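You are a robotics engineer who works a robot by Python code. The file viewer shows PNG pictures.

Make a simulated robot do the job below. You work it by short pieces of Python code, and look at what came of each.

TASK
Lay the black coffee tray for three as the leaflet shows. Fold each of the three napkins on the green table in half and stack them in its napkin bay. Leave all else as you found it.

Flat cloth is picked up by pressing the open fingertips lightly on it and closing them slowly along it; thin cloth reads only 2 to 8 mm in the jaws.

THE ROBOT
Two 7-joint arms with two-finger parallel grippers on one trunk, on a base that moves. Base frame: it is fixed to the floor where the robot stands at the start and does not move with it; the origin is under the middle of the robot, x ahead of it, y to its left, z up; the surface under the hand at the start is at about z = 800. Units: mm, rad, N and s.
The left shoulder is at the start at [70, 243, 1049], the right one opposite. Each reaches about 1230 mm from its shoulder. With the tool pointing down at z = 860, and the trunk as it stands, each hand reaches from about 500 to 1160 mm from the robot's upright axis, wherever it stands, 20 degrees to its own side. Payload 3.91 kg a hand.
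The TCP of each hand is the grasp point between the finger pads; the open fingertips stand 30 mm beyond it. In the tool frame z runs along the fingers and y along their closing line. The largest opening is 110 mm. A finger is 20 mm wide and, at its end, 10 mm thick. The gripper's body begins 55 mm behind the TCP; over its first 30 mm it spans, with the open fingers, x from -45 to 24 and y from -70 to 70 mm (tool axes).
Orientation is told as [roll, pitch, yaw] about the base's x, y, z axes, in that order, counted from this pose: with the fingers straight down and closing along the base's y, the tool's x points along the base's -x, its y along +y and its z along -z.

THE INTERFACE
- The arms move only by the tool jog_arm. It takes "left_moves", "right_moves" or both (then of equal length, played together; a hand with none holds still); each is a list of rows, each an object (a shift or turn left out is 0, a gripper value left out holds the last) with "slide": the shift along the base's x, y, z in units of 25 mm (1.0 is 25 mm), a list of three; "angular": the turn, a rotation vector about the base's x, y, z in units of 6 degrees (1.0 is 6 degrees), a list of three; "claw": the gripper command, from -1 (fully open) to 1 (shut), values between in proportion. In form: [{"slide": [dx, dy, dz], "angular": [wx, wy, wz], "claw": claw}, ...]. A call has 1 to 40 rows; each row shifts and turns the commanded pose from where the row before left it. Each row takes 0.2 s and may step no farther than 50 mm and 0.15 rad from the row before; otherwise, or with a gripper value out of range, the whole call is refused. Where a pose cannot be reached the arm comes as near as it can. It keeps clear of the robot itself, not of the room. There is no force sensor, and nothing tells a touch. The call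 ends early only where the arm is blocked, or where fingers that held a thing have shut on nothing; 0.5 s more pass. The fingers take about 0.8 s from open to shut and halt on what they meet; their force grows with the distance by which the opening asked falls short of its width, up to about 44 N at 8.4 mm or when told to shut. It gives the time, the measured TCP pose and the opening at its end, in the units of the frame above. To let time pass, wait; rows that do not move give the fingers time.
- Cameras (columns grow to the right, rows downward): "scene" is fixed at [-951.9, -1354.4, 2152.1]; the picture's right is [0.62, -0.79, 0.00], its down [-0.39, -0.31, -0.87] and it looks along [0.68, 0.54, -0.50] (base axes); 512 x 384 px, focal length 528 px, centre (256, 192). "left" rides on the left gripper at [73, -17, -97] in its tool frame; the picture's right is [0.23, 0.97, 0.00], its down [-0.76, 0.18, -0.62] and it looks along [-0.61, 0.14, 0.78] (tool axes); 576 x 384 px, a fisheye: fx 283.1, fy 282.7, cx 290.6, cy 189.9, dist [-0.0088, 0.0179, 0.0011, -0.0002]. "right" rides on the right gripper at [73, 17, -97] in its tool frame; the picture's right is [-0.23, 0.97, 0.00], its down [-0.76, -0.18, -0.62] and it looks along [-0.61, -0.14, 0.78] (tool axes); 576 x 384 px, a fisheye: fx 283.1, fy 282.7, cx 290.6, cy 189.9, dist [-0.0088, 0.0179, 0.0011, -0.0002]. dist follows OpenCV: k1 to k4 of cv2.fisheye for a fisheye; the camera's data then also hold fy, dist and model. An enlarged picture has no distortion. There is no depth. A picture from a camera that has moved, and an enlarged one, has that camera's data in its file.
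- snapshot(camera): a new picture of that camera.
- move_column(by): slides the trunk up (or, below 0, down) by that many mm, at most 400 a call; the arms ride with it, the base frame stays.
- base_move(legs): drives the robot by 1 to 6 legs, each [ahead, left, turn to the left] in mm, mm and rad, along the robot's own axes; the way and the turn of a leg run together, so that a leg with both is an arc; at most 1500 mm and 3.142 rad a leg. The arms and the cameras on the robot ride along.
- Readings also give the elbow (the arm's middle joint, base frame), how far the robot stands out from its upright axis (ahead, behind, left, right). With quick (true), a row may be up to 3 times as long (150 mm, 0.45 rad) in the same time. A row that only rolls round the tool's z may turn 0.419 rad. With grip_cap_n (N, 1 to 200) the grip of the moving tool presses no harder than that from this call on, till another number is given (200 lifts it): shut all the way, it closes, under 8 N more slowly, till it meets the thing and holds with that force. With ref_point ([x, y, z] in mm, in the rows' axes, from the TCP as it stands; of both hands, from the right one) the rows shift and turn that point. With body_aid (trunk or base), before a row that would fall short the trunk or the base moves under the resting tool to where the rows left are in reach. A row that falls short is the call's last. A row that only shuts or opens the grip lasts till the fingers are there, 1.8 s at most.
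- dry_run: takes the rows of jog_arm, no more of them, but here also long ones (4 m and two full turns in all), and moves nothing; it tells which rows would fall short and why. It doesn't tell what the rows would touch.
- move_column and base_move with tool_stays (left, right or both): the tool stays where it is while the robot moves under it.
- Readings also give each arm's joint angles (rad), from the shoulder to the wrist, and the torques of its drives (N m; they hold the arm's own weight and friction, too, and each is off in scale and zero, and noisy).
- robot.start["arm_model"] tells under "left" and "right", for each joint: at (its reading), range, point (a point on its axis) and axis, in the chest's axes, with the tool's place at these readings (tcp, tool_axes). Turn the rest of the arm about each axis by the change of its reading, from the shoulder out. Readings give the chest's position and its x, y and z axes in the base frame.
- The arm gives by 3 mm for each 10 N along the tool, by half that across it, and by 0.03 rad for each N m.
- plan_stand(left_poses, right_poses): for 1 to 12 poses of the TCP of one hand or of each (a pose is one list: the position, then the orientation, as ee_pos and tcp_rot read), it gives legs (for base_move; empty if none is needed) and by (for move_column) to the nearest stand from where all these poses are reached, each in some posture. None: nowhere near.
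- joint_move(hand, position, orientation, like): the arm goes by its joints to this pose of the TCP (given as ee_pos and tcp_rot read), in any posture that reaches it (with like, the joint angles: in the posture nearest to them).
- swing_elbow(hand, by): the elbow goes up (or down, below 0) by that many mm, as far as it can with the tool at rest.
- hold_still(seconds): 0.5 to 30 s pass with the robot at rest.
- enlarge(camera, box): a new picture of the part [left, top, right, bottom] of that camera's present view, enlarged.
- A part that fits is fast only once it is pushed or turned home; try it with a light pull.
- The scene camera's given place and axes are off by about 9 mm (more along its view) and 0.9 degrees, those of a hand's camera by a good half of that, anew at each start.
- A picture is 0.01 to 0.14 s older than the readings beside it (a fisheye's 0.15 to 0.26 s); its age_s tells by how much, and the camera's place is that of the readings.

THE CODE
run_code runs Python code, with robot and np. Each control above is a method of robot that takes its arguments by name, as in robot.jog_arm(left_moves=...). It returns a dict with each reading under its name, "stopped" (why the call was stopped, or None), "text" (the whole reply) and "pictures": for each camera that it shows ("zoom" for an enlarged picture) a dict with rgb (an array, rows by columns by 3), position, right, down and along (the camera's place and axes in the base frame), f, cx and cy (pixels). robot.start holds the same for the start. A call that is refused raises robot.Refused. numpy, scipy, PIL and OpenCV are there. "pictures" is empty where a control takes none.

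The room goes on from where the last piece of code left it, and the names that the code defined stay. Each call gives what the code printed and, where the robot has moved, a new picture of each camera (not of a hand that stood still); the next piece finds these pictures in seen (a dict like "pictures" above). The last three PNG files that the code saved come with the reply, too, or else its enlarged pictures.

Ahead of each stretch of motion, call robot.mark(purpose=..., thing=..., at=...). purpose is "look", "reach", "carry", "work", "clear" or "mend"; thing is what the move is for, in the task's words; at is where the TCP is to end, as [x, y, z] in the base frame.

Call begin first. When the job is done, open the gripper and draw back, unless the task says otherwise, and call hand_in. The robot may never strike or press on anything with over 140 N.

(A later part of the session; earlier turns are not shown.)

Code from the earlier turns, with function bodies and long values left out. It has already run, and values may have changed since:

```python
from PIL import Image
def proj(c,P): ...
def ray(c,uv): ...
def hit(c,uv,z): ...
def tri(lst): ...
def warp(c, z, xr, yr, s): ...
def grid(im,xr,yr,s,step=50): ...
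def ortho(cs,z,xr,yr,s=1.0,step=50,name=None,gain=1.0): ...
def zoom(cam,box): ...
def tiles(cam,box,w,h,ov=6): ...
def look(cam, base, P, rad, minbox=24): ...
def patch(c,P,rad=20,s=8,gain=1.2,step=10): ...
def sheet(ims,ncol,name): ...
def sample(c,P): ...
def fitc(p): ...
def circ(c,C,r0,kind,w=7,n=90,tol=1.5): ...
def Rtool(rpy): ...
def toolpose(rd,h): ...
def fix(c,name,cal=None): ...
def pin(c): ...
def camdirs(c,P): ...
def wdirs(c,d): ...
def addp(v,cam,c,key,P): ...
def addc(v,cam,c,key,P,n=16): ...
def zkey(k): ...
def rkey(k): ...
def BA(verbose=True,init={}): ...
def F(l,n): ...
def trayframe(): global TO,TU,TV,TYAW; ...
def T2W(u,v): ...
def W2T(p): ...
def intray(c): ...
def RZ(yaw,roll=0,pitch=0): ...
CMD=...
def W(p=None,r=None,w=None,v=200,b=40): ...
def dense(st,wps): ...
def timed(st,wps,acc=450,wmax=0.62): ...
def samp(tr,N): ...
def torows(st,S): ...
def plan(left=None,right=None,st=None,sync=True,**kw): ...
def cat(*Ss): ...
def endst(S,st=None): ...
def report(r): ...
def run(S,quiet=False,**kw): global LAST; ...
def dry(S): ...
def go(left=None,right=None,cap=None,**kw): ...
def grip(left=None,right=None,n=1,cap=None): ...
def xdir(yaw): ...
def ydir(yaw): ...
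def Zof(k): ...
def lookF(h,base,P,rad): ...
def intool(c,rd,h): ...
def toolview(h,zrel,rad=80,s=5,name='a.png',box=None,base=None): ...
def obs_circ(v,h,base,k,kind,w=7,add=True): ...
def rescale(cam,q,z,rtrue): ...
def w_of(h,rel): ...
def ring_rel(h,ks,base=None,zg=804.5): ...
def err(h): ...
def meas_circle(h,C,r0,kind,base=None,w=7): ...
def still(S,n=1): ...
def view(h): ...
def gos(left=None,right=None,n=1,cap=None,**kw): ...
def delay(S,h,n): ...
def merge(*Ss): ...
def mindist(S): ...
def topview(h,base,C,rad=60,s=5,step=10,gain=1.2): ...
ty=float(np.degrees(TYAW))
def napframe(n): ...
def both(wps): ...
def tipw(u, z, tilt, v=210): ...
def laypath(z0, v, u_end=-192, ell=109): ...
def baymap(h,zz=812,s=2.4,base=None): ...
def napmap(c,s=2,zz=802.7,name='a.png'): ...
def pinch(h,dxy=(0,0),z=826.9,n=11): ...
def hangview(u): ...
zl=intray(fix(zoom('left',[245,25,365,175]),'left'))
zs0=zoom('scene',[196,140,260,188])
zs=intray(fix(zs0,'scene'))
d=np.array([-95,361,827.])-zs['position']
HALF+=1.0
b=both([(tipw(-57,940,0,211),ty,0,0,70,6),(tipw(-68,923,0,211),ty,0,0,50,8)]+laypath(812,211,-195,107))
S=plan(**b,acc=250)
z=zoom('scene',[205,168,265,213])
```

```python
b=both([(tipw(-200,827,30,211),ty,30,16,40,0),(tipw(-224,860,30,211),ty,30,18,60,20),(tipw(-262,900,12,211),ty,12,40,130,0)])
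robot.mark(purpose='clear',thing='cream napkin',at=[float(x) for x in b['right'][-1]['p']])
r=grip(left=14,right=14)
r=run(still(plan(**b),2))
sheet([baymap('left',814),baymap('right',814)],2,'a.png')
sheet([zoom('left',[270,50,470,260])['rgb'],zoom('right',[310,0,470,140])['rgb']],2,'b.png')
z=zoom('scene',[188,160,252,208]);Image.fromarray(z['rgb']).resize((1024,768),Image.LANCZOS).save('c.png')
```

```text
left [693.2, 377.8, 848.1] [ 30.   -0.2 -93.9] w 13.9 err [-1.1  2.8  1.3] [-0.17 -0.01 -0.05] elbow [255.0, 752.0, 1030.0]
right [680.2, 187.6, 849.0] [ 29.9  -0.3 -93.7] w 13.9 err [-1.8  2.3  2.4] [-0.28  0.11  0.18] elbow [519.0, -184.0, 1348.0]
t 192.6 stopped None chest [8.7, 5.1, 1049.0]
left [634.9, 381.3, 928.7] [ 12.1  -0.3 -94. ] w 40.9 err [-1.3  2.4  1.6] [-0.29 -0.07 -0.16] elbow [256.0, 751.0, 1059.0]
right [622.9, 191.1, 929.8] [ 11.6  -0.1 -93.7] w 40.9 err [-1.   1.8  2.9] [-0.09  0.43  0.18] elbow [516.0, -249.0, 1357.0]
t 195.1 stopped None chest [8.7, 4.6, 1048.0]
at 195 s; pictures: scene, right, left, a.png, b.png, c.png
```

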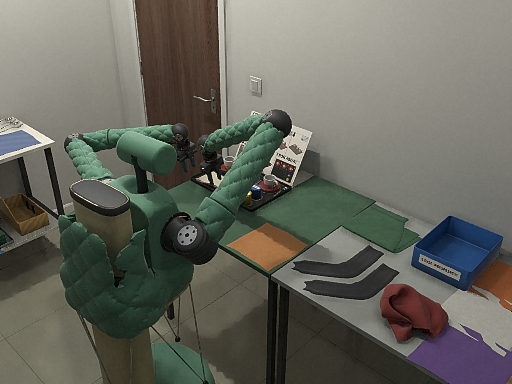

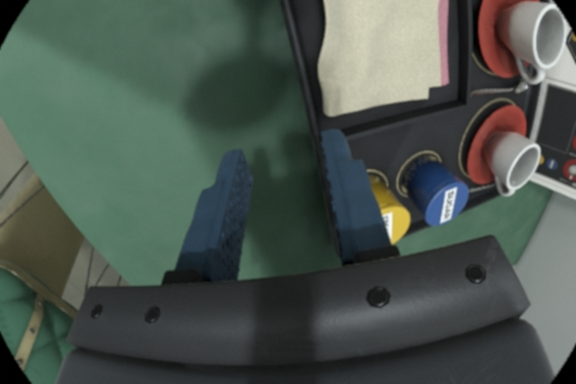

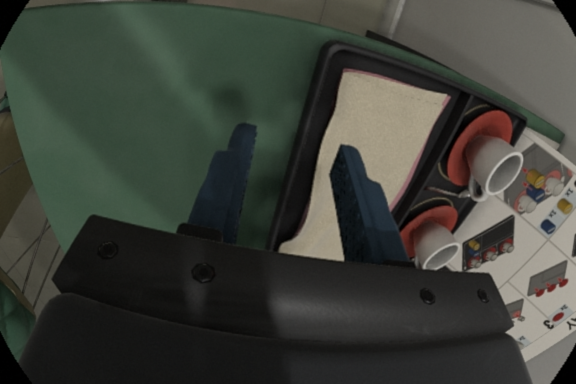

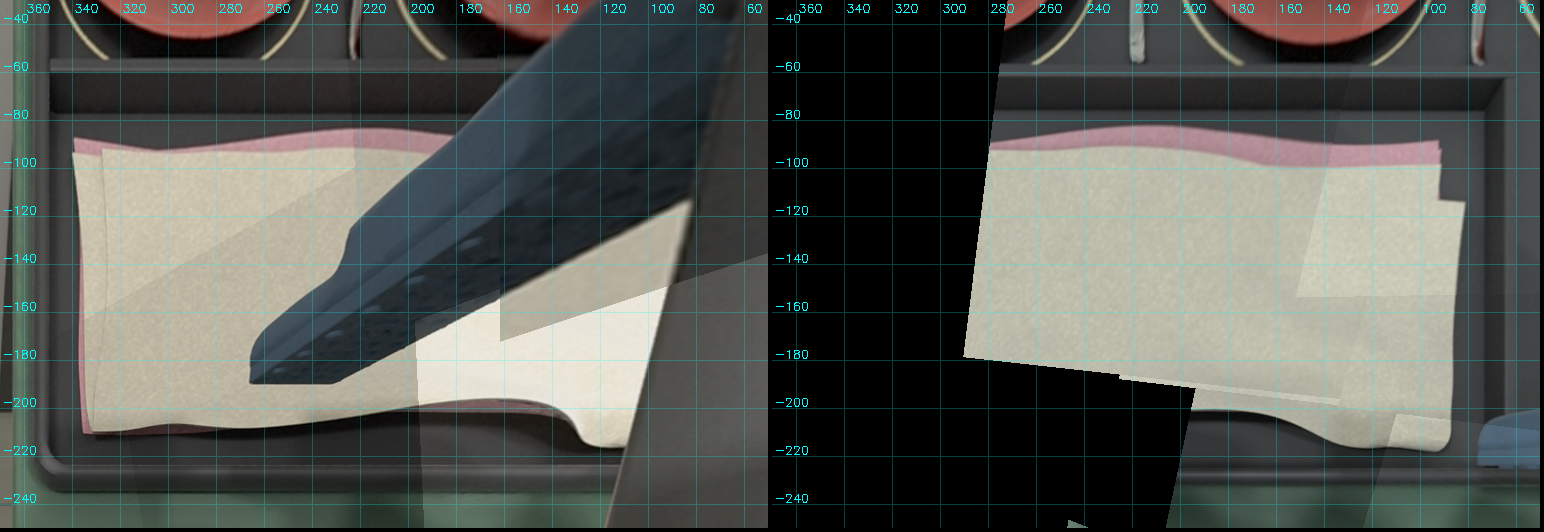

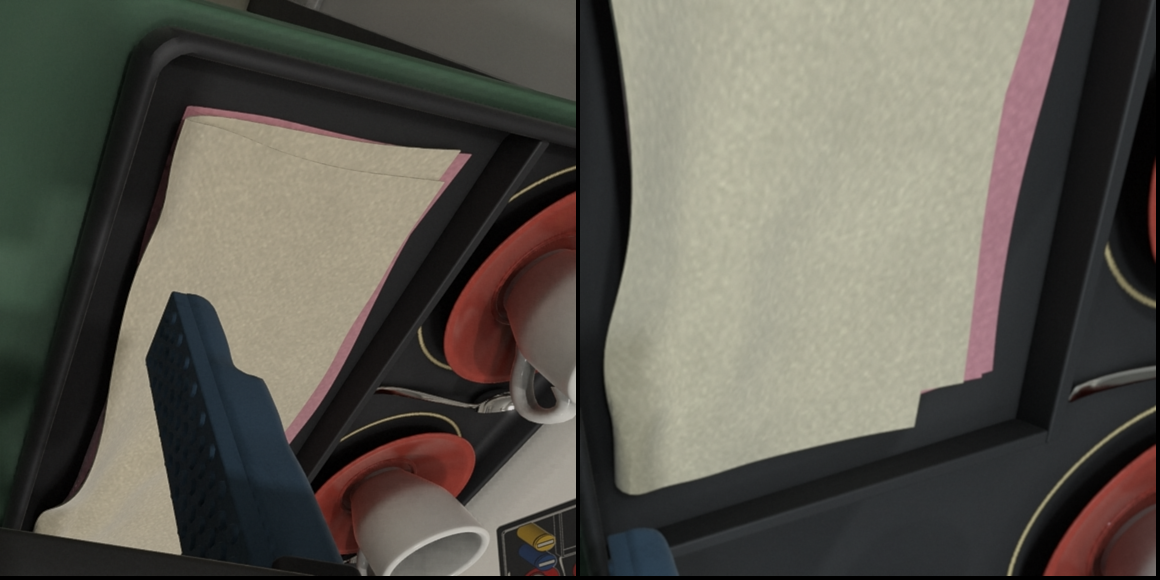

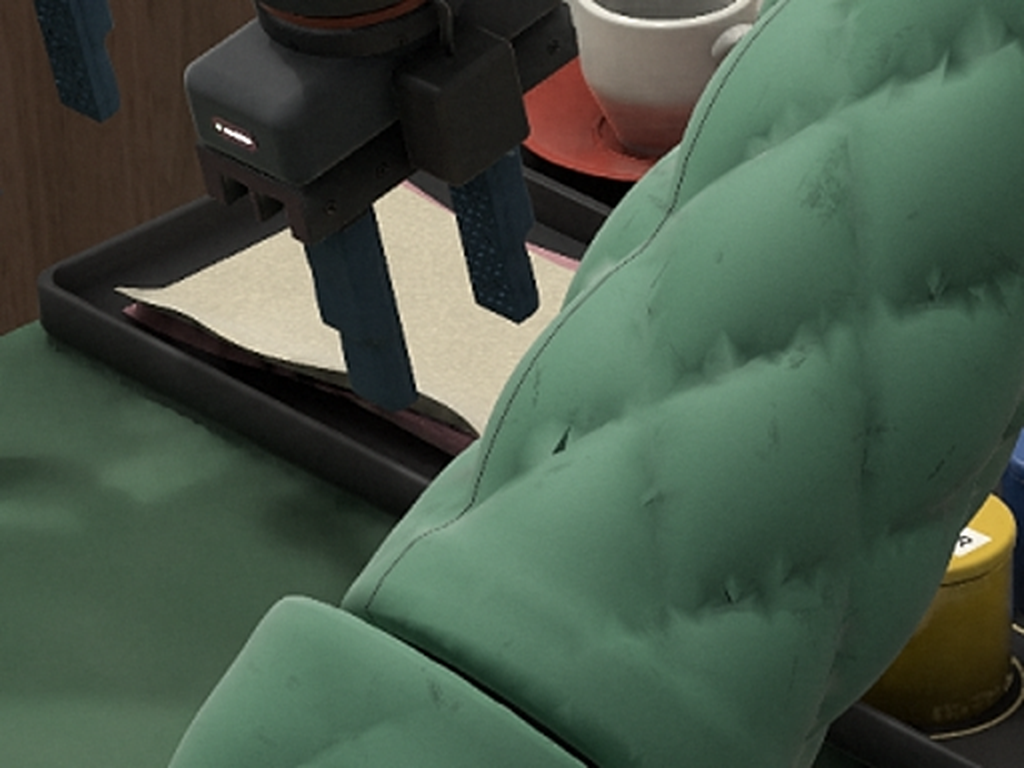

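```python
zs=intray(fix(zoom('scene',[192,172,228,199]),'scene'))
zl=intray(fix(zoom('left',[270,50,400,260]),'left'))
print(zl['position'])
ims=[]
for zz in (812,820,828):
    for cc in (zs,zl):
        xr=(-235,-170);yr=(100,360)
        ims.append(grid(np.clip(255*(warp(cc,zz,xr,yr,2.8)[0]/255.)**0.6,0,255).astype(np.uint8),xr,yr,2.8,20))
sheet(ims,2,'a.png')
Image.fromarray(np.clip(255*(zs['rgb']/255.)**0.6,0,255).astype(np.uint8)).resize((1024,768),Image.LANCZOS).save('c.png')
```

```text
[-308.69255744  377.15556307 1018.49408444]
at 195 s; pictures: a.png, c.png
```

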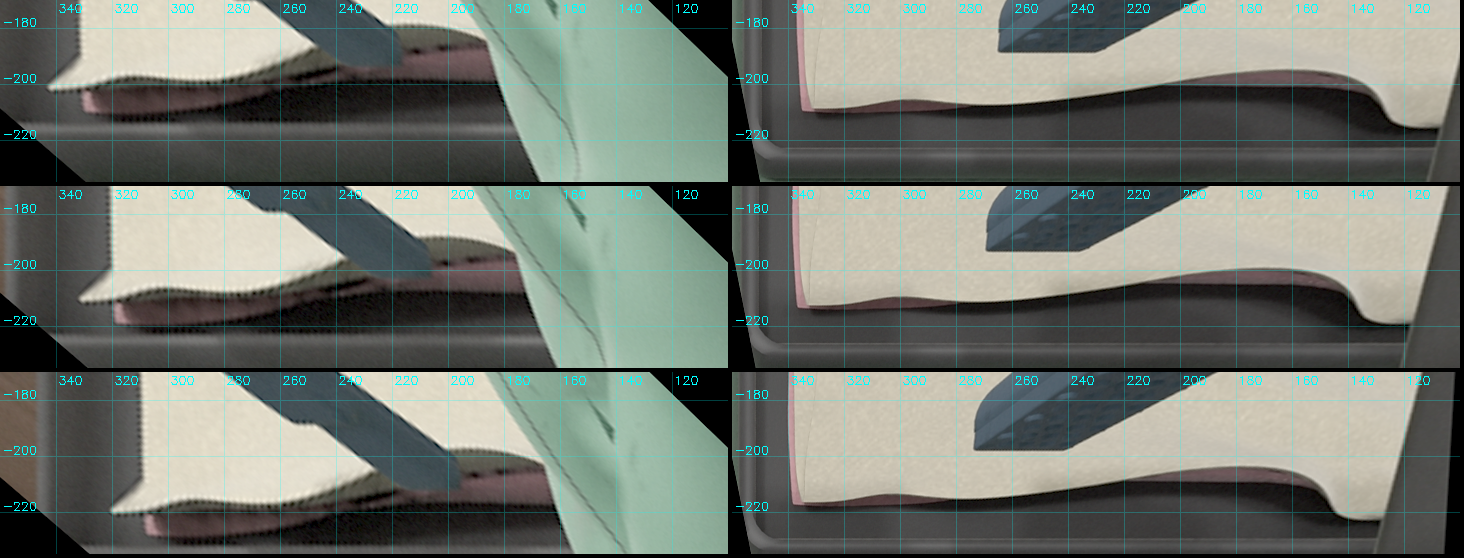

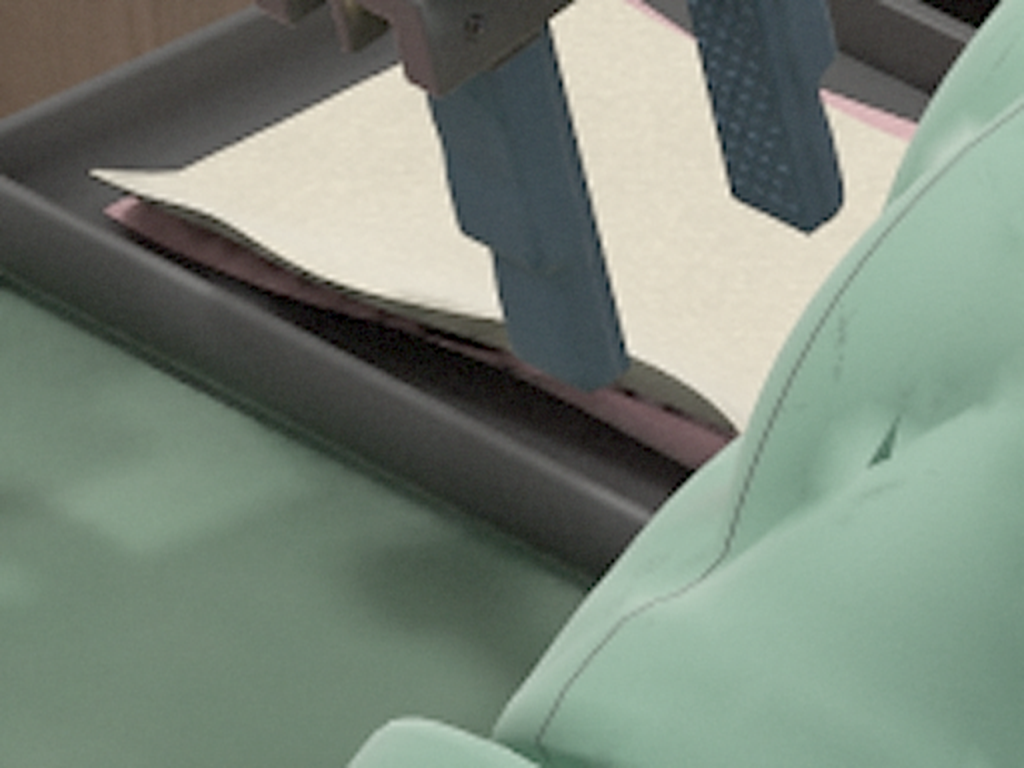

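```python
ERR={'left':np.array([-1.0,2.5,1.6]),'right':np.array([-1.6,2.0,2.5])}
HALF=97;G=48
c,a=napframe('orange');c=c+[-1.0,0]
b=both([([560,180,940],a,0,G,200,60),([c[0],c[1]+20,925],a,0,G,200,45),([*c,848],a,0,G,90,0)])
S=plan(**b);dry(S)
robot.mark(purpose='reach',thing='orange napkin',at=[float(x) for x in b['right'][-1]['p']])
r=run(still(S,2))
napmap(c,2.2)
z=zoom('scene',[188,160,268,220]);Image.fromarray(z['rgb']).resize((1024,768),Image.LANCZOS).save('c.png')
```

```text
19 rows: every row is in reach
left [500.6, -140.4, 848.8] [  0.    0.  -94.7] w 46.9 err [-0.8  2.6  2.4] [-0.    0.    0.14] elbow [601.0, 352.0, 1050.0]
right [484.0, -333.7, 848.0] [  0.   -0.2 -94.8] w 46.9 err [-1.6  2.1  2.5] [-0.23  0.02  0.03] elbow [226.0, -757.0, 1116.0]
t 200.1 stopped None chest [8.3, -3.6, 1047.6]
at 200 s; pictures: scene, right, left, a.png, c.png
```

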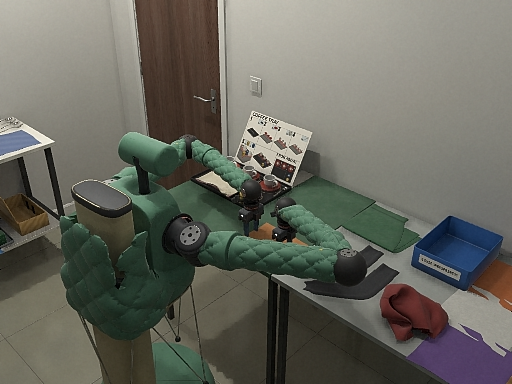

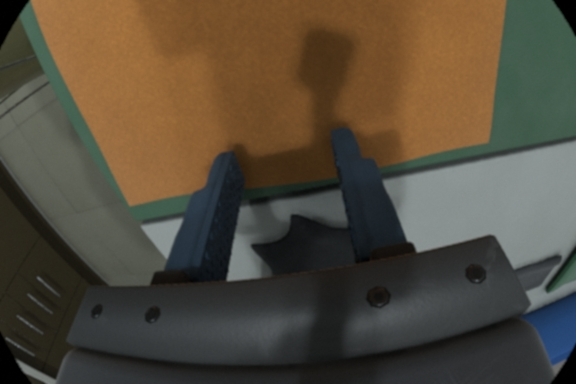

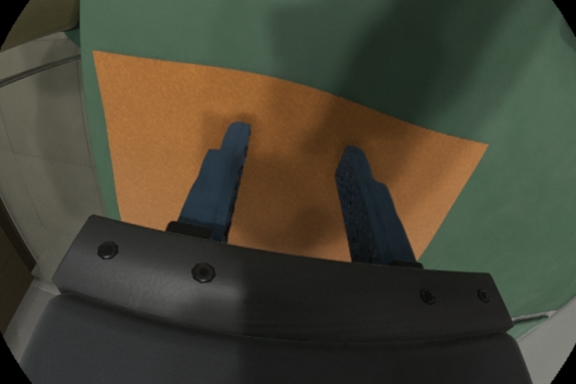

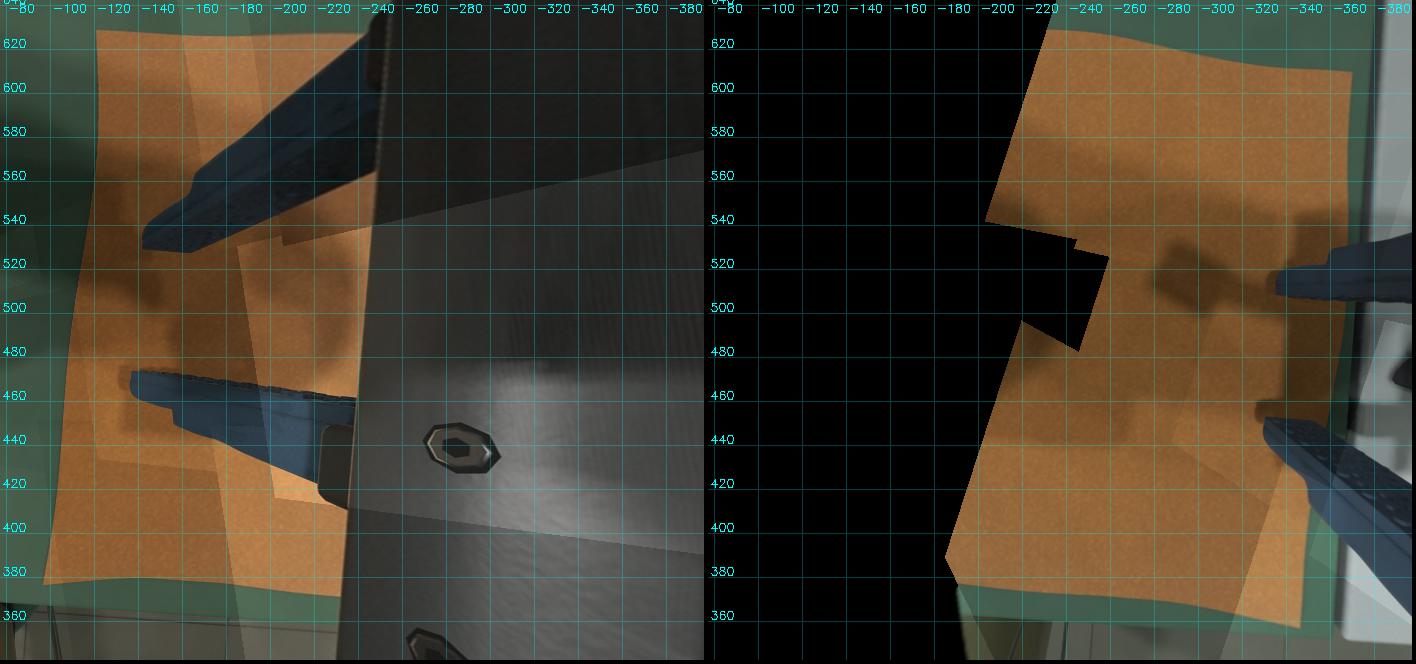

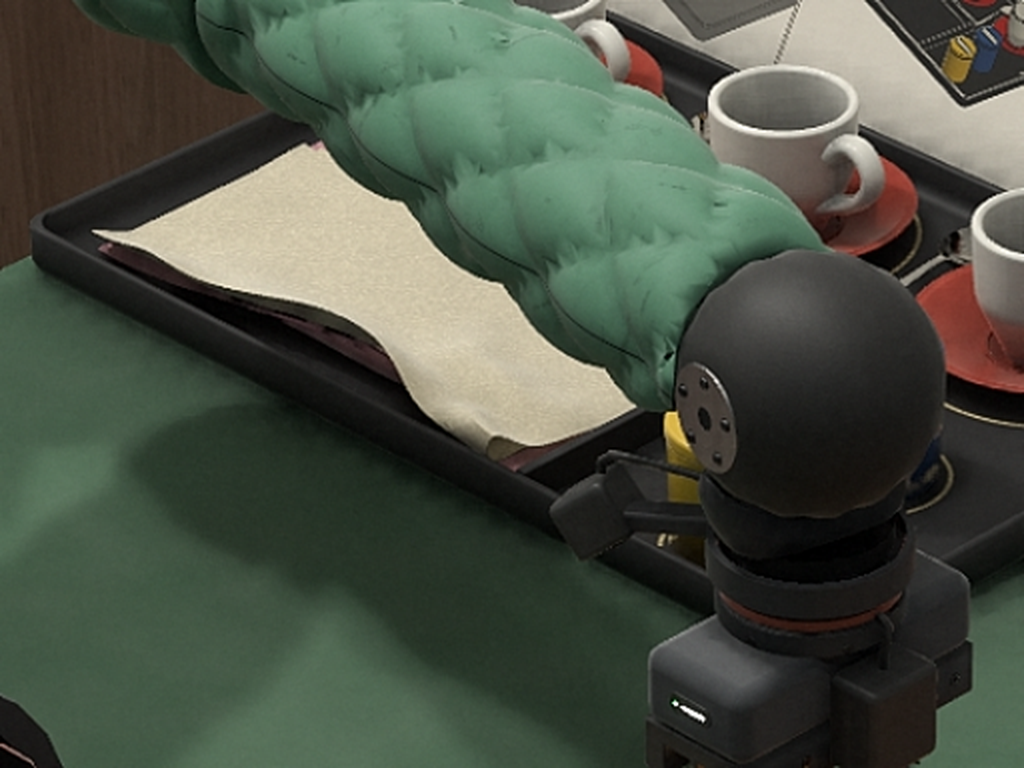

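```python
pl=CMD['left']['p']+[-0.5,0,0];pr=CMD['right']['p']+[1.2,0,0];pl[2]=827.0;pr[2]=826.9
robot.mark(purpose='work',thing='orange napkin',at=[float(x) for x in pr])
S=plan(left=[W(pl+[0,0,7],v=50,b=4),W(pl,v=20)],right=[W(pr+[0,0,7],v=50,b=4),W(pr,v=20)])
for h in S:
    e=S[h][-1];S[h]+=[e,e]+[dict(e,w=G*(1-(i+1)/10)) for i in range(10)]
r=run(S,grip_cap_n=40)
napmap(c,2.2)
sheet([zoom('left',[150,30,450,250])['rgb'],zoom('right',[140,30,440,250])['rgb']],2,'b.png')
```

```text
left [499.9, -140.9, 831.1] [  0.1   0.1 -94.9] w 1.8 err [-1.   2.1  4.1] [ 0.1  -0.12 -0.03] elbow [601.0, 351.0, 1039.0]
right [485.8, -333.9, 831.4] [  0.2   0.  -94.8] w 1.8 err [-1.   1.9  4.5] [-0.01 -0.17  0.03] elbow [229.0, -758.0, 1102.0]
t 205.0 stopped None chest [7.7, -3.5, 1048.0]
at 205 s; pictures: scene, right, left, a.png, b.png
```

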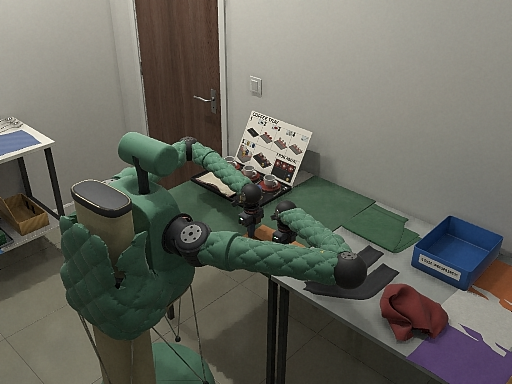

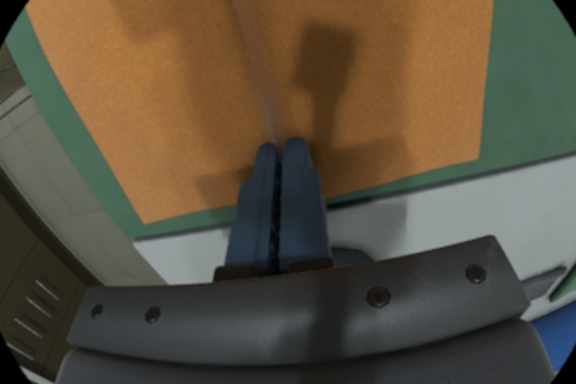

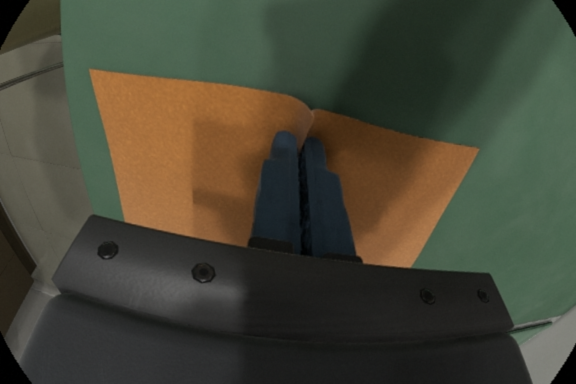

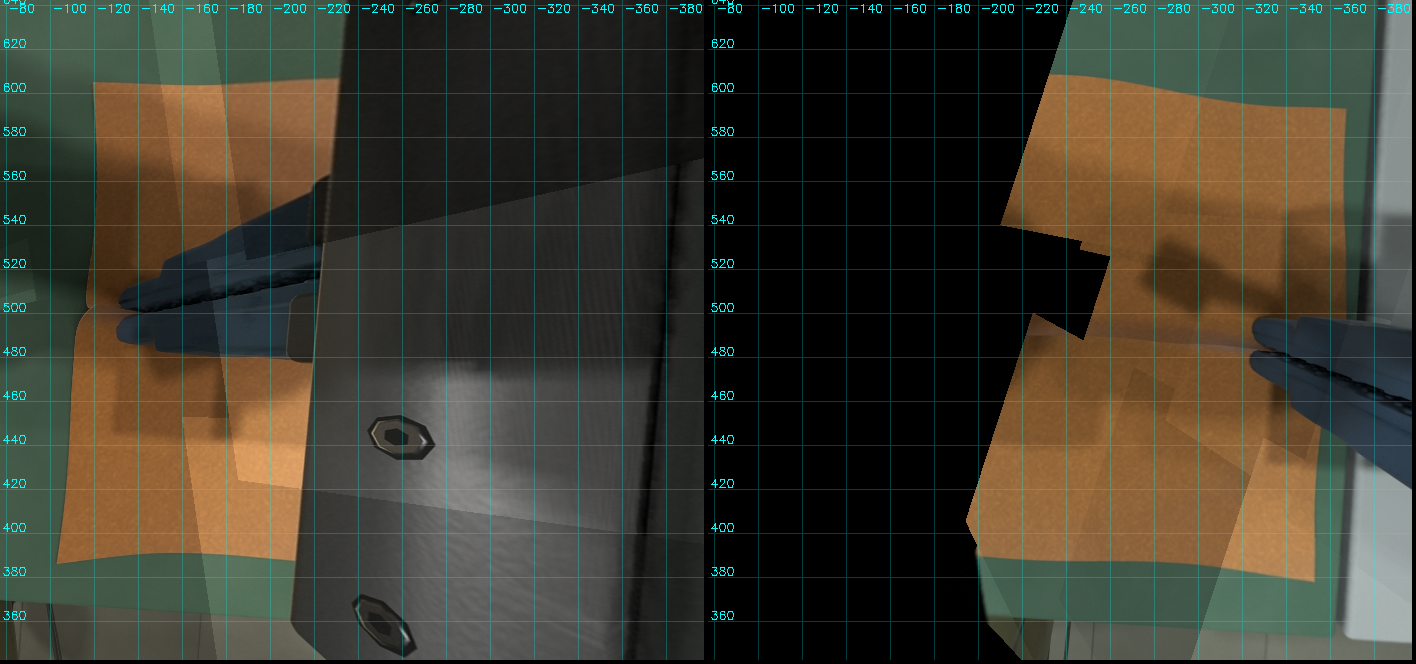

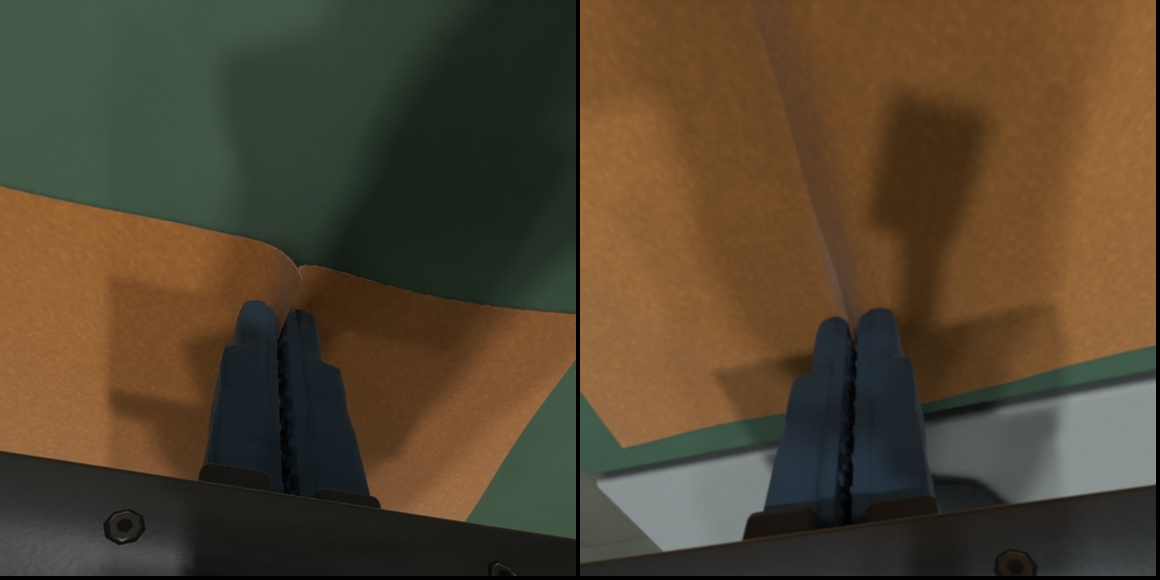

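```python
ml=CMD['left']['p']+ERR['left'];mr=CMD['right']['p']+ERR['right'];HALF=np.linalg.norm((ml-mr)[:2])/2;print(HALF)
c=(ml+mr)[:2]/2
b=both([([*c,992],-4.4,0,0,100,35),([565,268,995],ty,0,0,180,80),(tipw(-85,958,0,210),ty,0,0,130,0)])
S=plan(**b,acc=250);dry(S)
robot.mark(purpose='carry',thing='orange napkin',at=[float(x) for x in b['right'][-1]['p']])
r=run(still(S,3))
hangview(-85)
sheet([baymap('left',848),baymap('right',848)],2,'c.png')
```

```text
96.93181783987832
33 rows: every row is in reach
left [817.5, 369.3, 989.0] [  0.1  -0.2 -94. ] w 1.8 err [-1.2  2.   2.6] [-0.18 -0.1  -0.16] elbow [415.0, 660.0, 1077.0]
right [803.9, 176.6, 987.6] [  0.1   0.  -93.8] w 1.8 err [-2.3  2.2  2.1] [-0.01 -0.11  0.07] elbow [576.0, -277.0, 1240.0]
t 213.0 stopped None chest [11.3, 3.8, 1049.0]
at 213 s; pictures: scene, right, left, a.png, b.png, c.png
```

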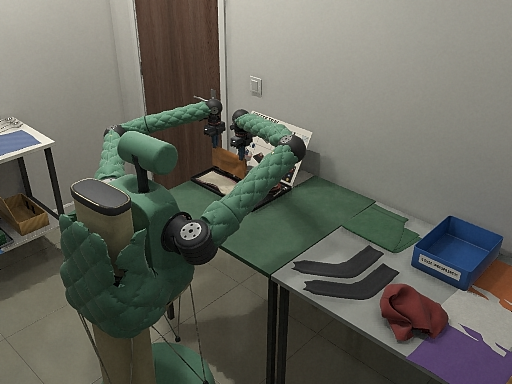

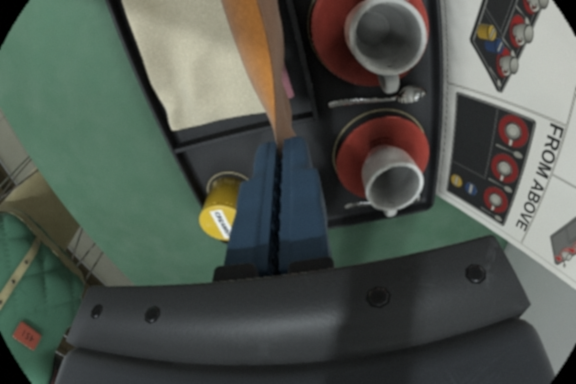

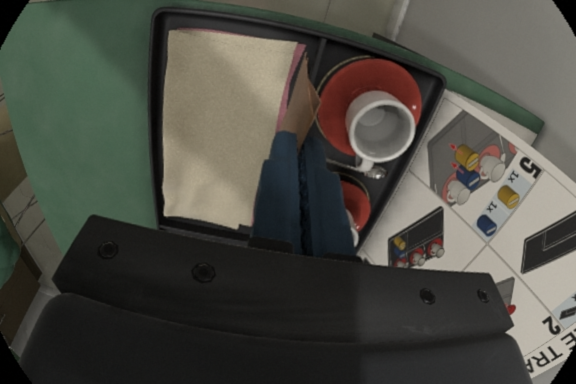

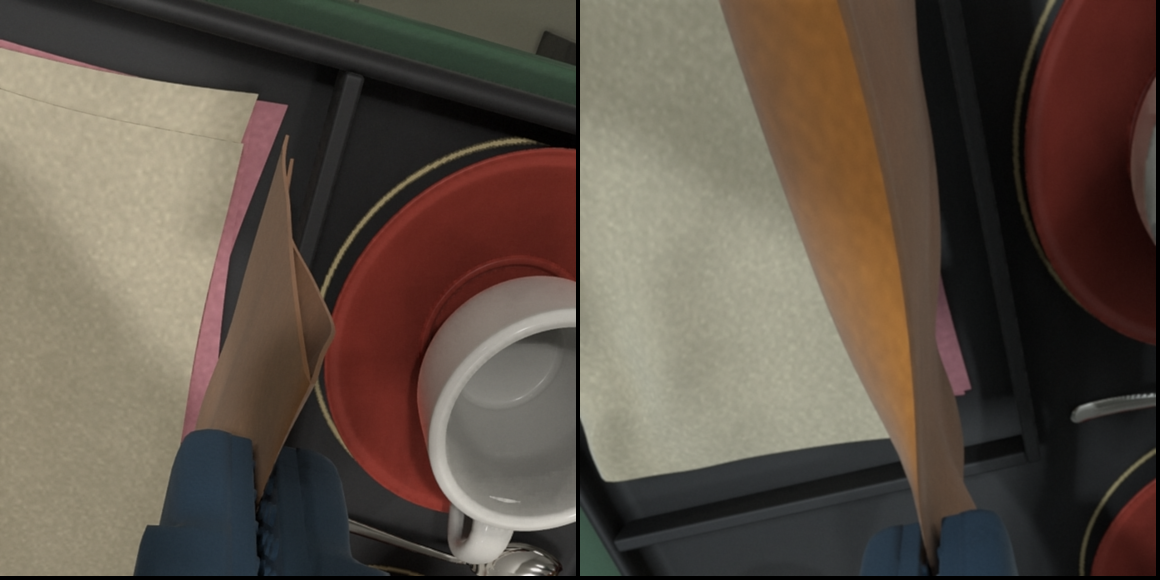

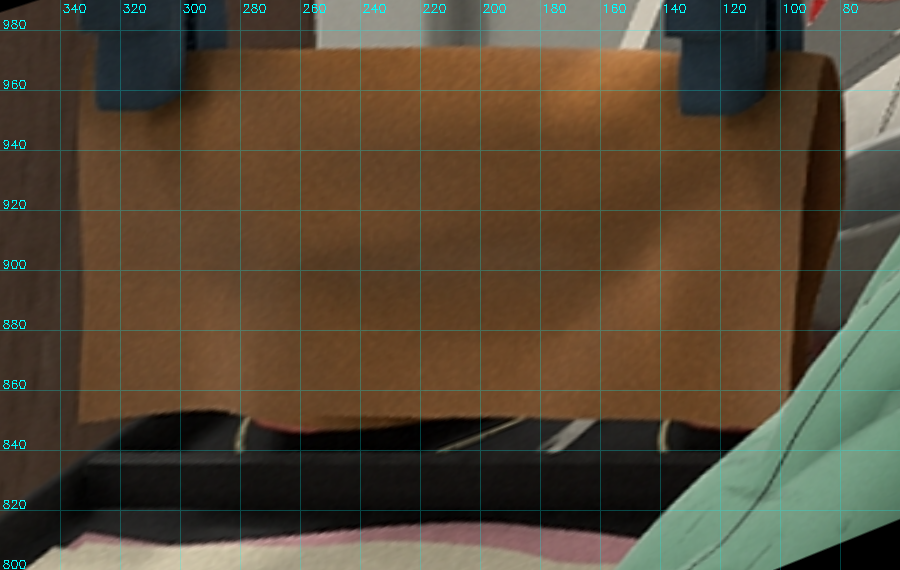

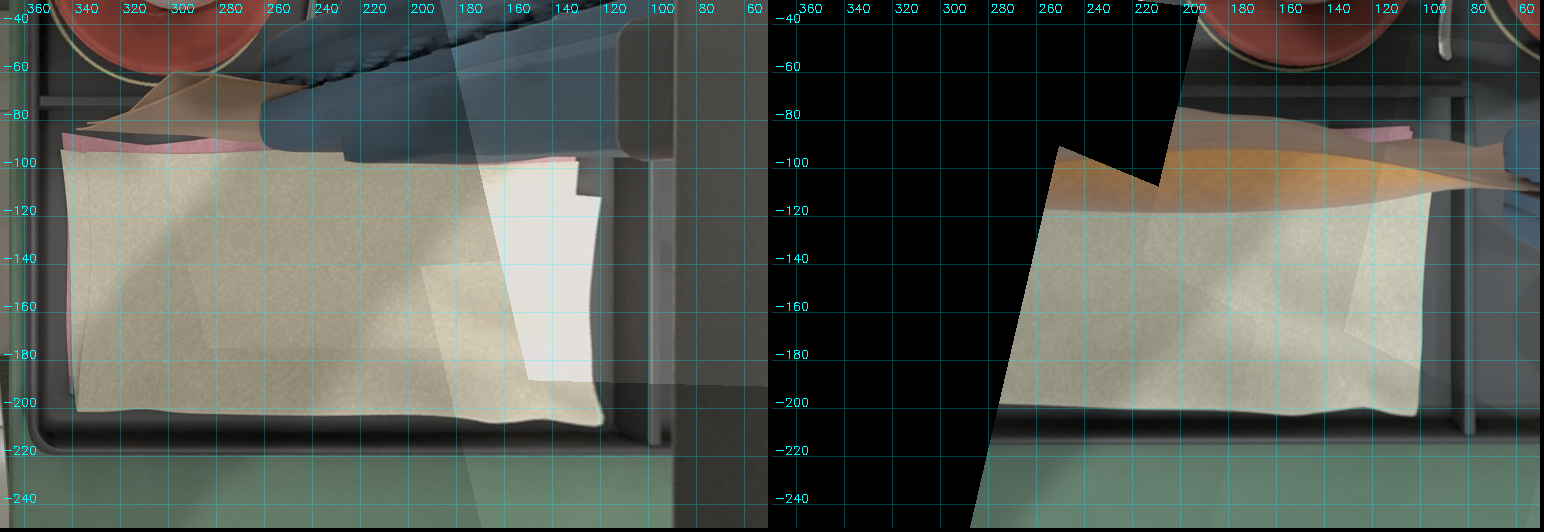

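```python
lp=laypath(813,210,-192,109);lp[-1]=(tipw(-192,829,30,210),ty,30,0,45,0)
b=both([(tipw(-76,930,0,210),ty,0,0,60,8)]+lp)
robot.mark(purpose='carry',thing='orange napkin',at=[float(x) for x in b['right'][-1]['p']])
S=plan(**b,acc=250);dry(S)
r=run(still(S,2))
sheet([baymap('left',817),baymap('right',817)],2,'a.png')
sheet([zoom('left',[280,60,460,220])['rgb'],zoom('right',[220,0,440,200])['rgb']],2,'b.png')
```

```text
18 rows: every row is in reach
left [695.7, 376.6, 856.3] [ 30.   -0.1 -93.9] w 1.8 err [-1.3  1.1  2.9] [-0.12 -0.02 -0.05] elbow [257.0, 751.0, 1022.0]
right [681.7, 185.0, 855.1] [ 30.   -0.4 -93.8] w 1.8 err [-2.8  2.4  2.6] [-0.4   0.    0.07] elbow [562.0, -246.0, 1276.0]
t 217.1 stopped None chest [8.9, 4.8, 1048.5]
at 217 s; pictures: scene, right, left, a.png, b.png
```

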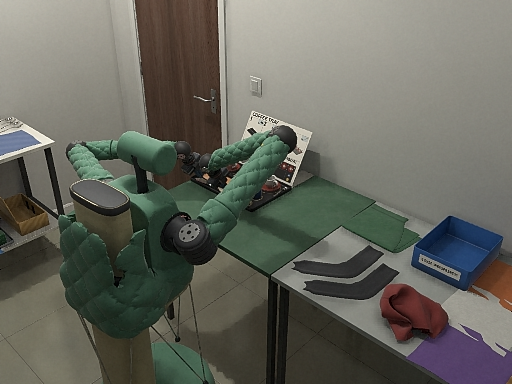

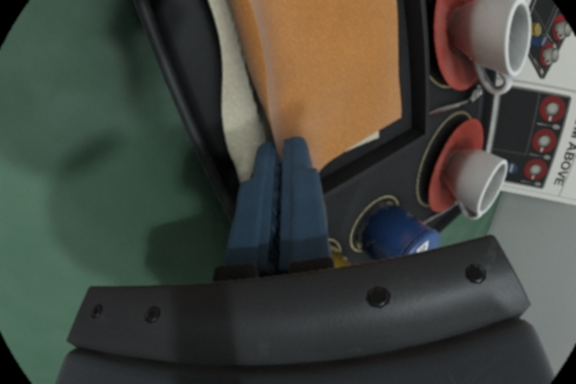

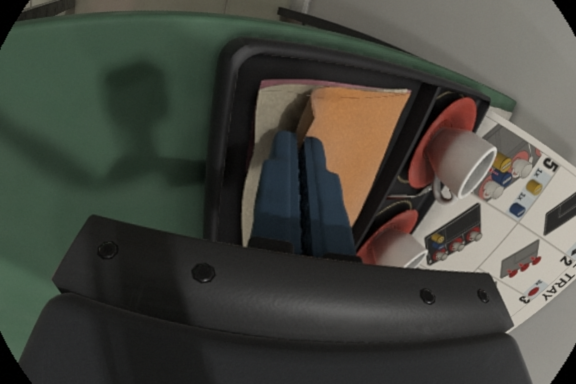

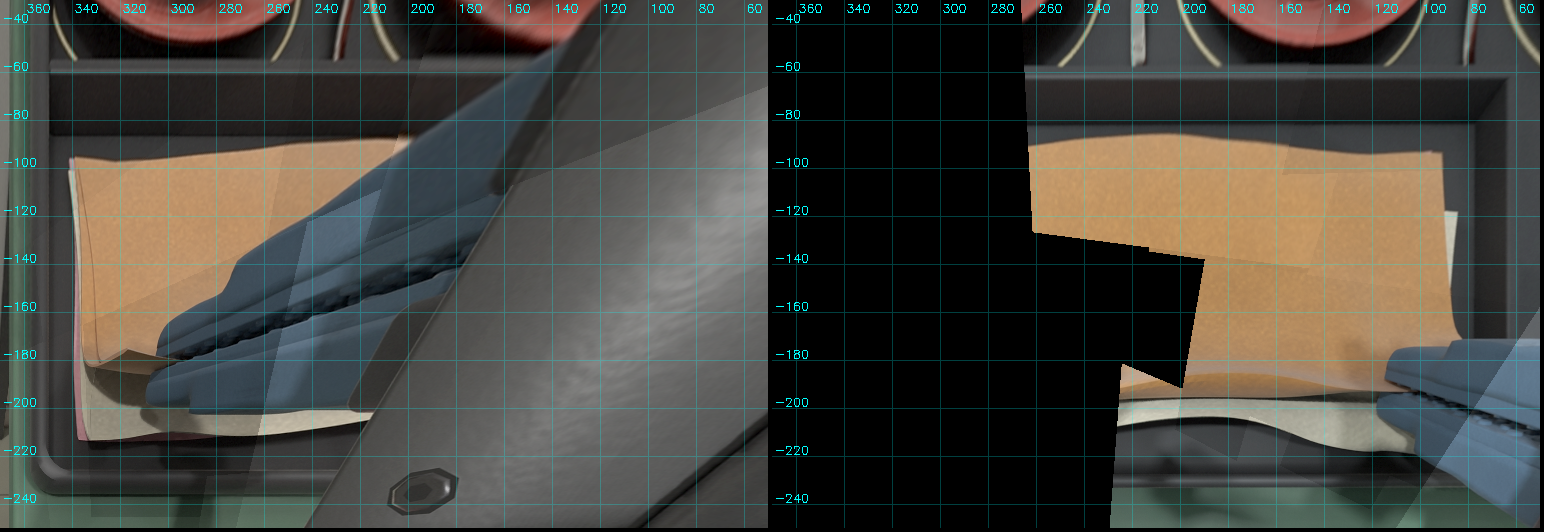

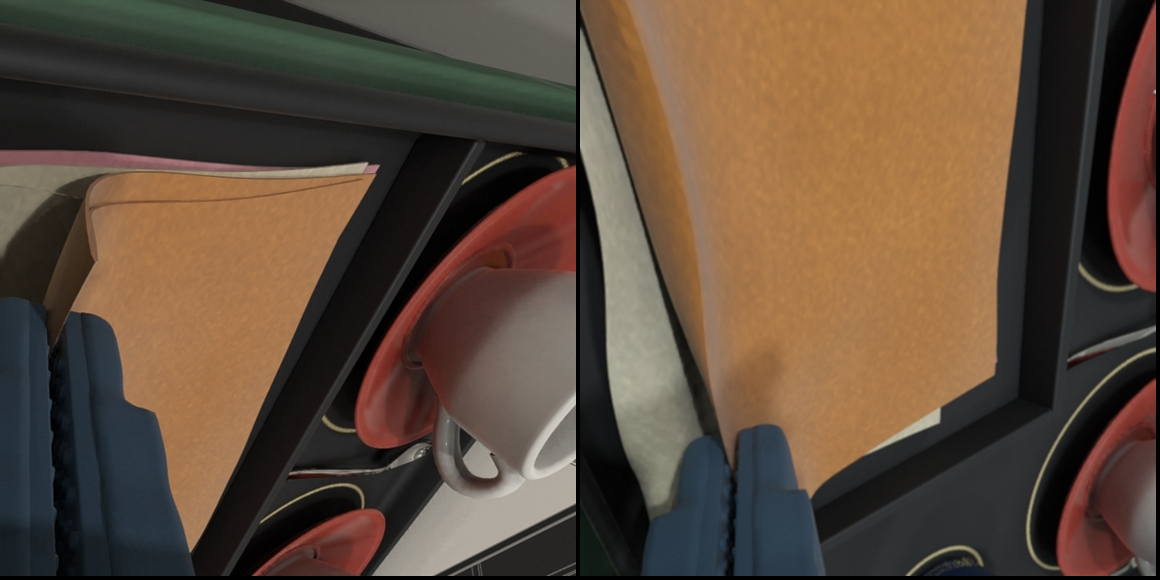

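```python
b=both([(tipw(-198,832,30),ty,30,16,40,0),(tipw(-225,862,30),ty,30,18,60,20),(tipw(-262,905,12),ty,12,40,130,0)])
robot.mark(purpose='clear',thing='orange napkin',at=[float(x) for x in b['right'][-1]['p']])
r=grip(left=14,right=14)
r=run(still(plan(**b),3))
sheet([baymap('left',817),baymap('right',817)],2,'a.png')
sheet([zoom('left',[270,50,470,260])['rgb'],zoom('right',[310,0,470,140])['rgb']],2,'b.png')
z=zoom('scene',[188,160,252,208]);Image.fromarray(np.clip(255*(z['rgb']/255.)**0.8,0,255).astype(np.uint8)).resize((1024,768),Image.LANCZOS).save('c.png')
```

```text
left [695.9, 377.0, 856.4] [ 29.9  -0.2 -93.9] w 13.8 err [-1.1  1.5  3. ] [-0.17  0.1  -0.05] elbow [257.0, 751.0, 1022.0]
right [682.0, 185.3, 855.6] [ 29.9  -0.5 -93.8] w 13.8 err [-2.5  2.7  3.1] [-0.51  0.13  0.07] elbow [562.0, -245.0, 1276.0]
t 217.7 stopped None chest [9.0, 4.7, 1048.5]
left [634.9, 381.2, 935.7] [ 11.8  -0.3 -93.9] w 40.8 err [-1.   1.6  3. ] [-0.27  0.22 -0.05] elbow [259.0, 750.0, 1051.0]
right [621.3, 188.7, 934.7] [ 11.8  -0.2 -93.6] w 40.8 err [-2.1  2.   2.9] [-0.16  0.21  0.24] elbow [554.0, -286.0, 1289.0]
t 220.2 stopped None chest [8.9, 4.5, 1048.8]
at 220 s; pictures: scene, right, left, a.png, b.png, c.png
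```

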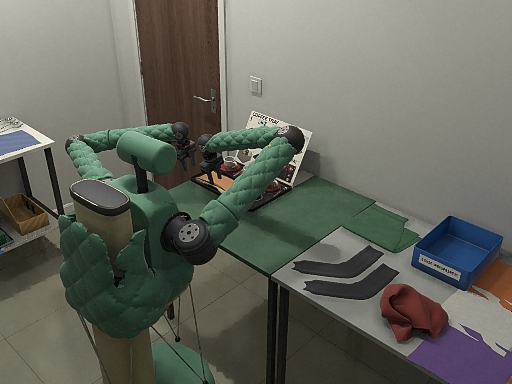

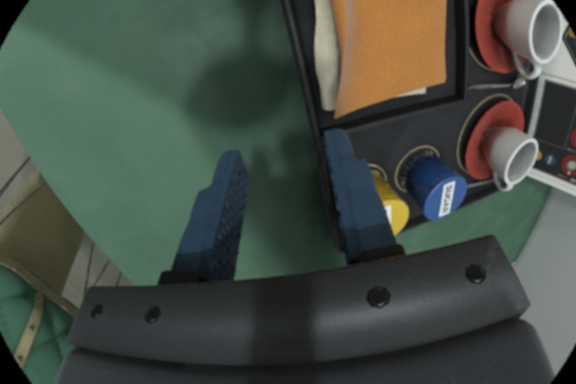

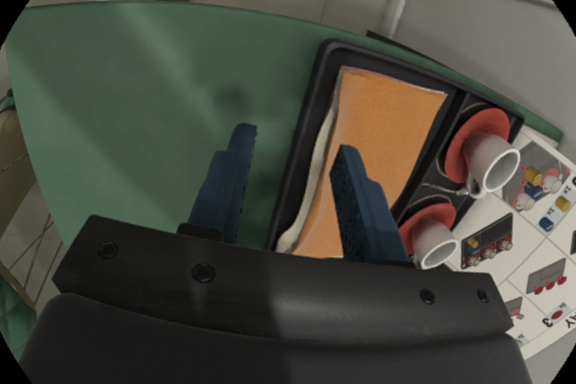

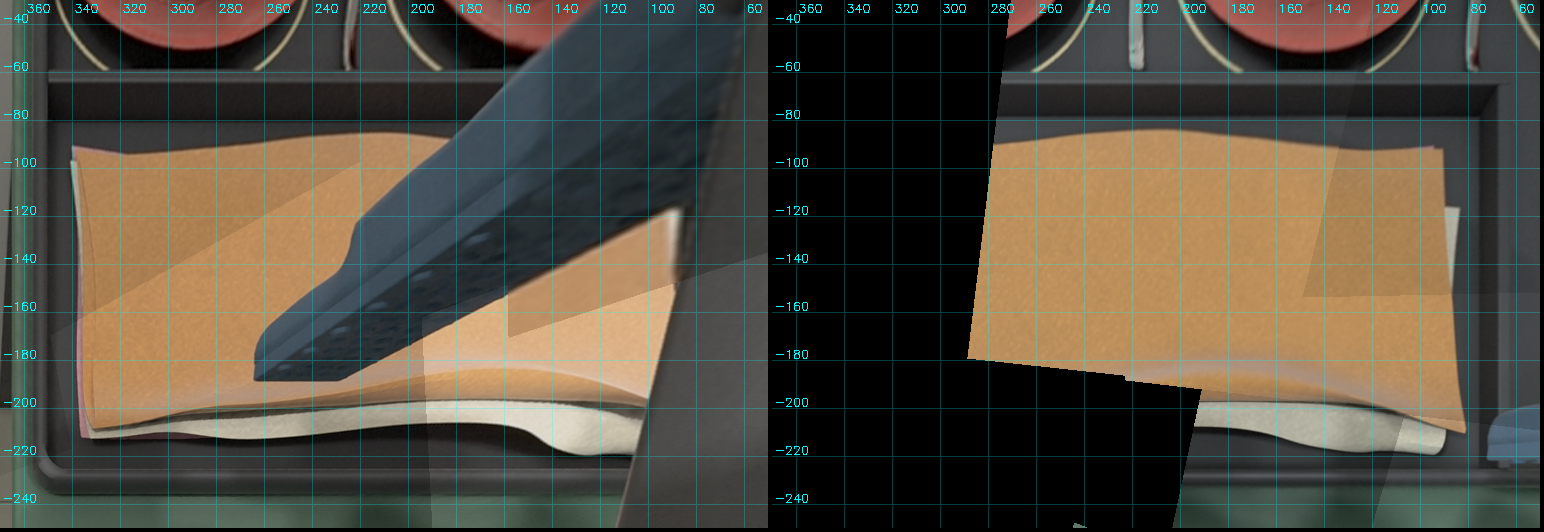

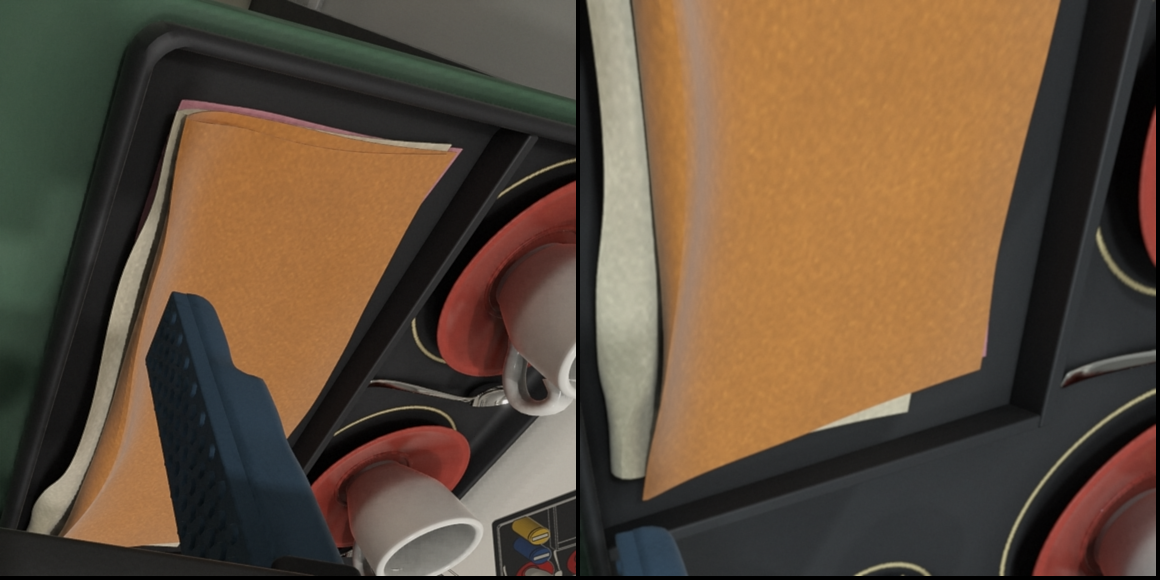

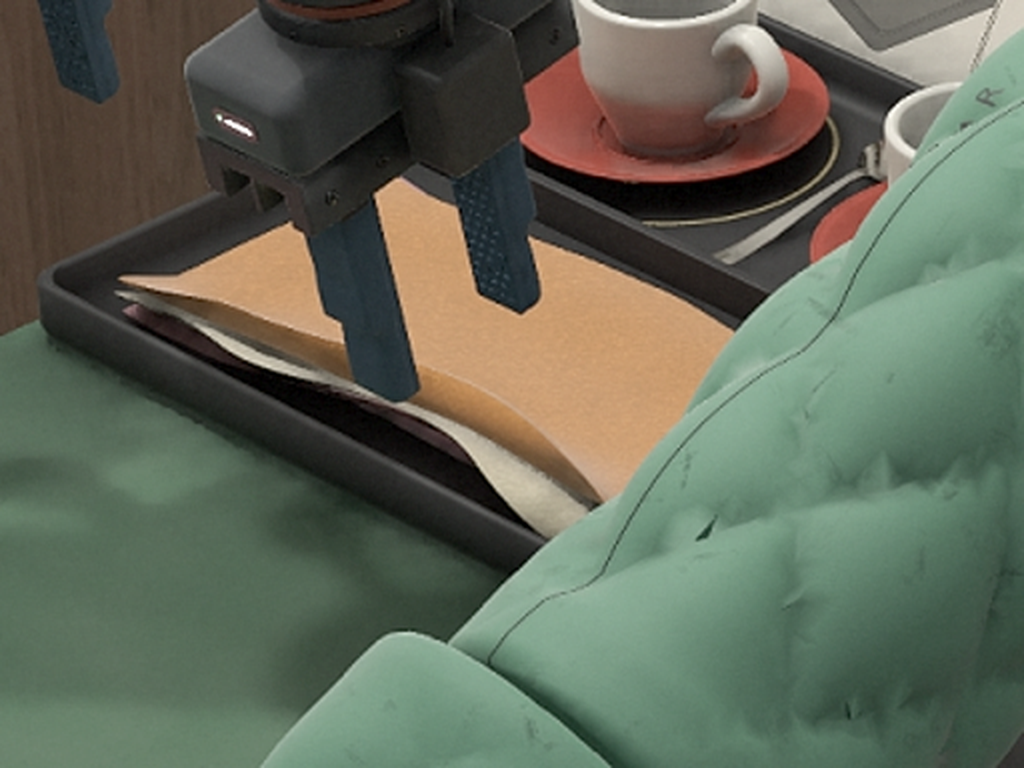

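```python
def foldview(zs_=(825,837,849),name='a.png'):
    zs=intray(fix(zoom('scene',[192,170,236,203]),'scene'))
    zl=intray(fix(zoom('left',[270,50,400,260]),'left'))
    ims=[]
    for zz in zs_:
        for cc in (zs,zl):
            xr=(-235,-160);yr=(90,350)
            ims.append(grid(np.clip(255*(warp(cc,zz,xr,yr,2.8)[0]/255.)**0.9,0,255).astype(np.uint8),xr,yr,2.8,20))
    sheet(ims,2,name)
    Image.fromarray(np.clip(255*(zs['rgb']/255.)**0.8,0,255).astype(np.uint8)).resize((1024,768),Image.LANCZOS).save('c.png')
foldview()
```

```text
at 220 s; pictures: a.png, c.png
```

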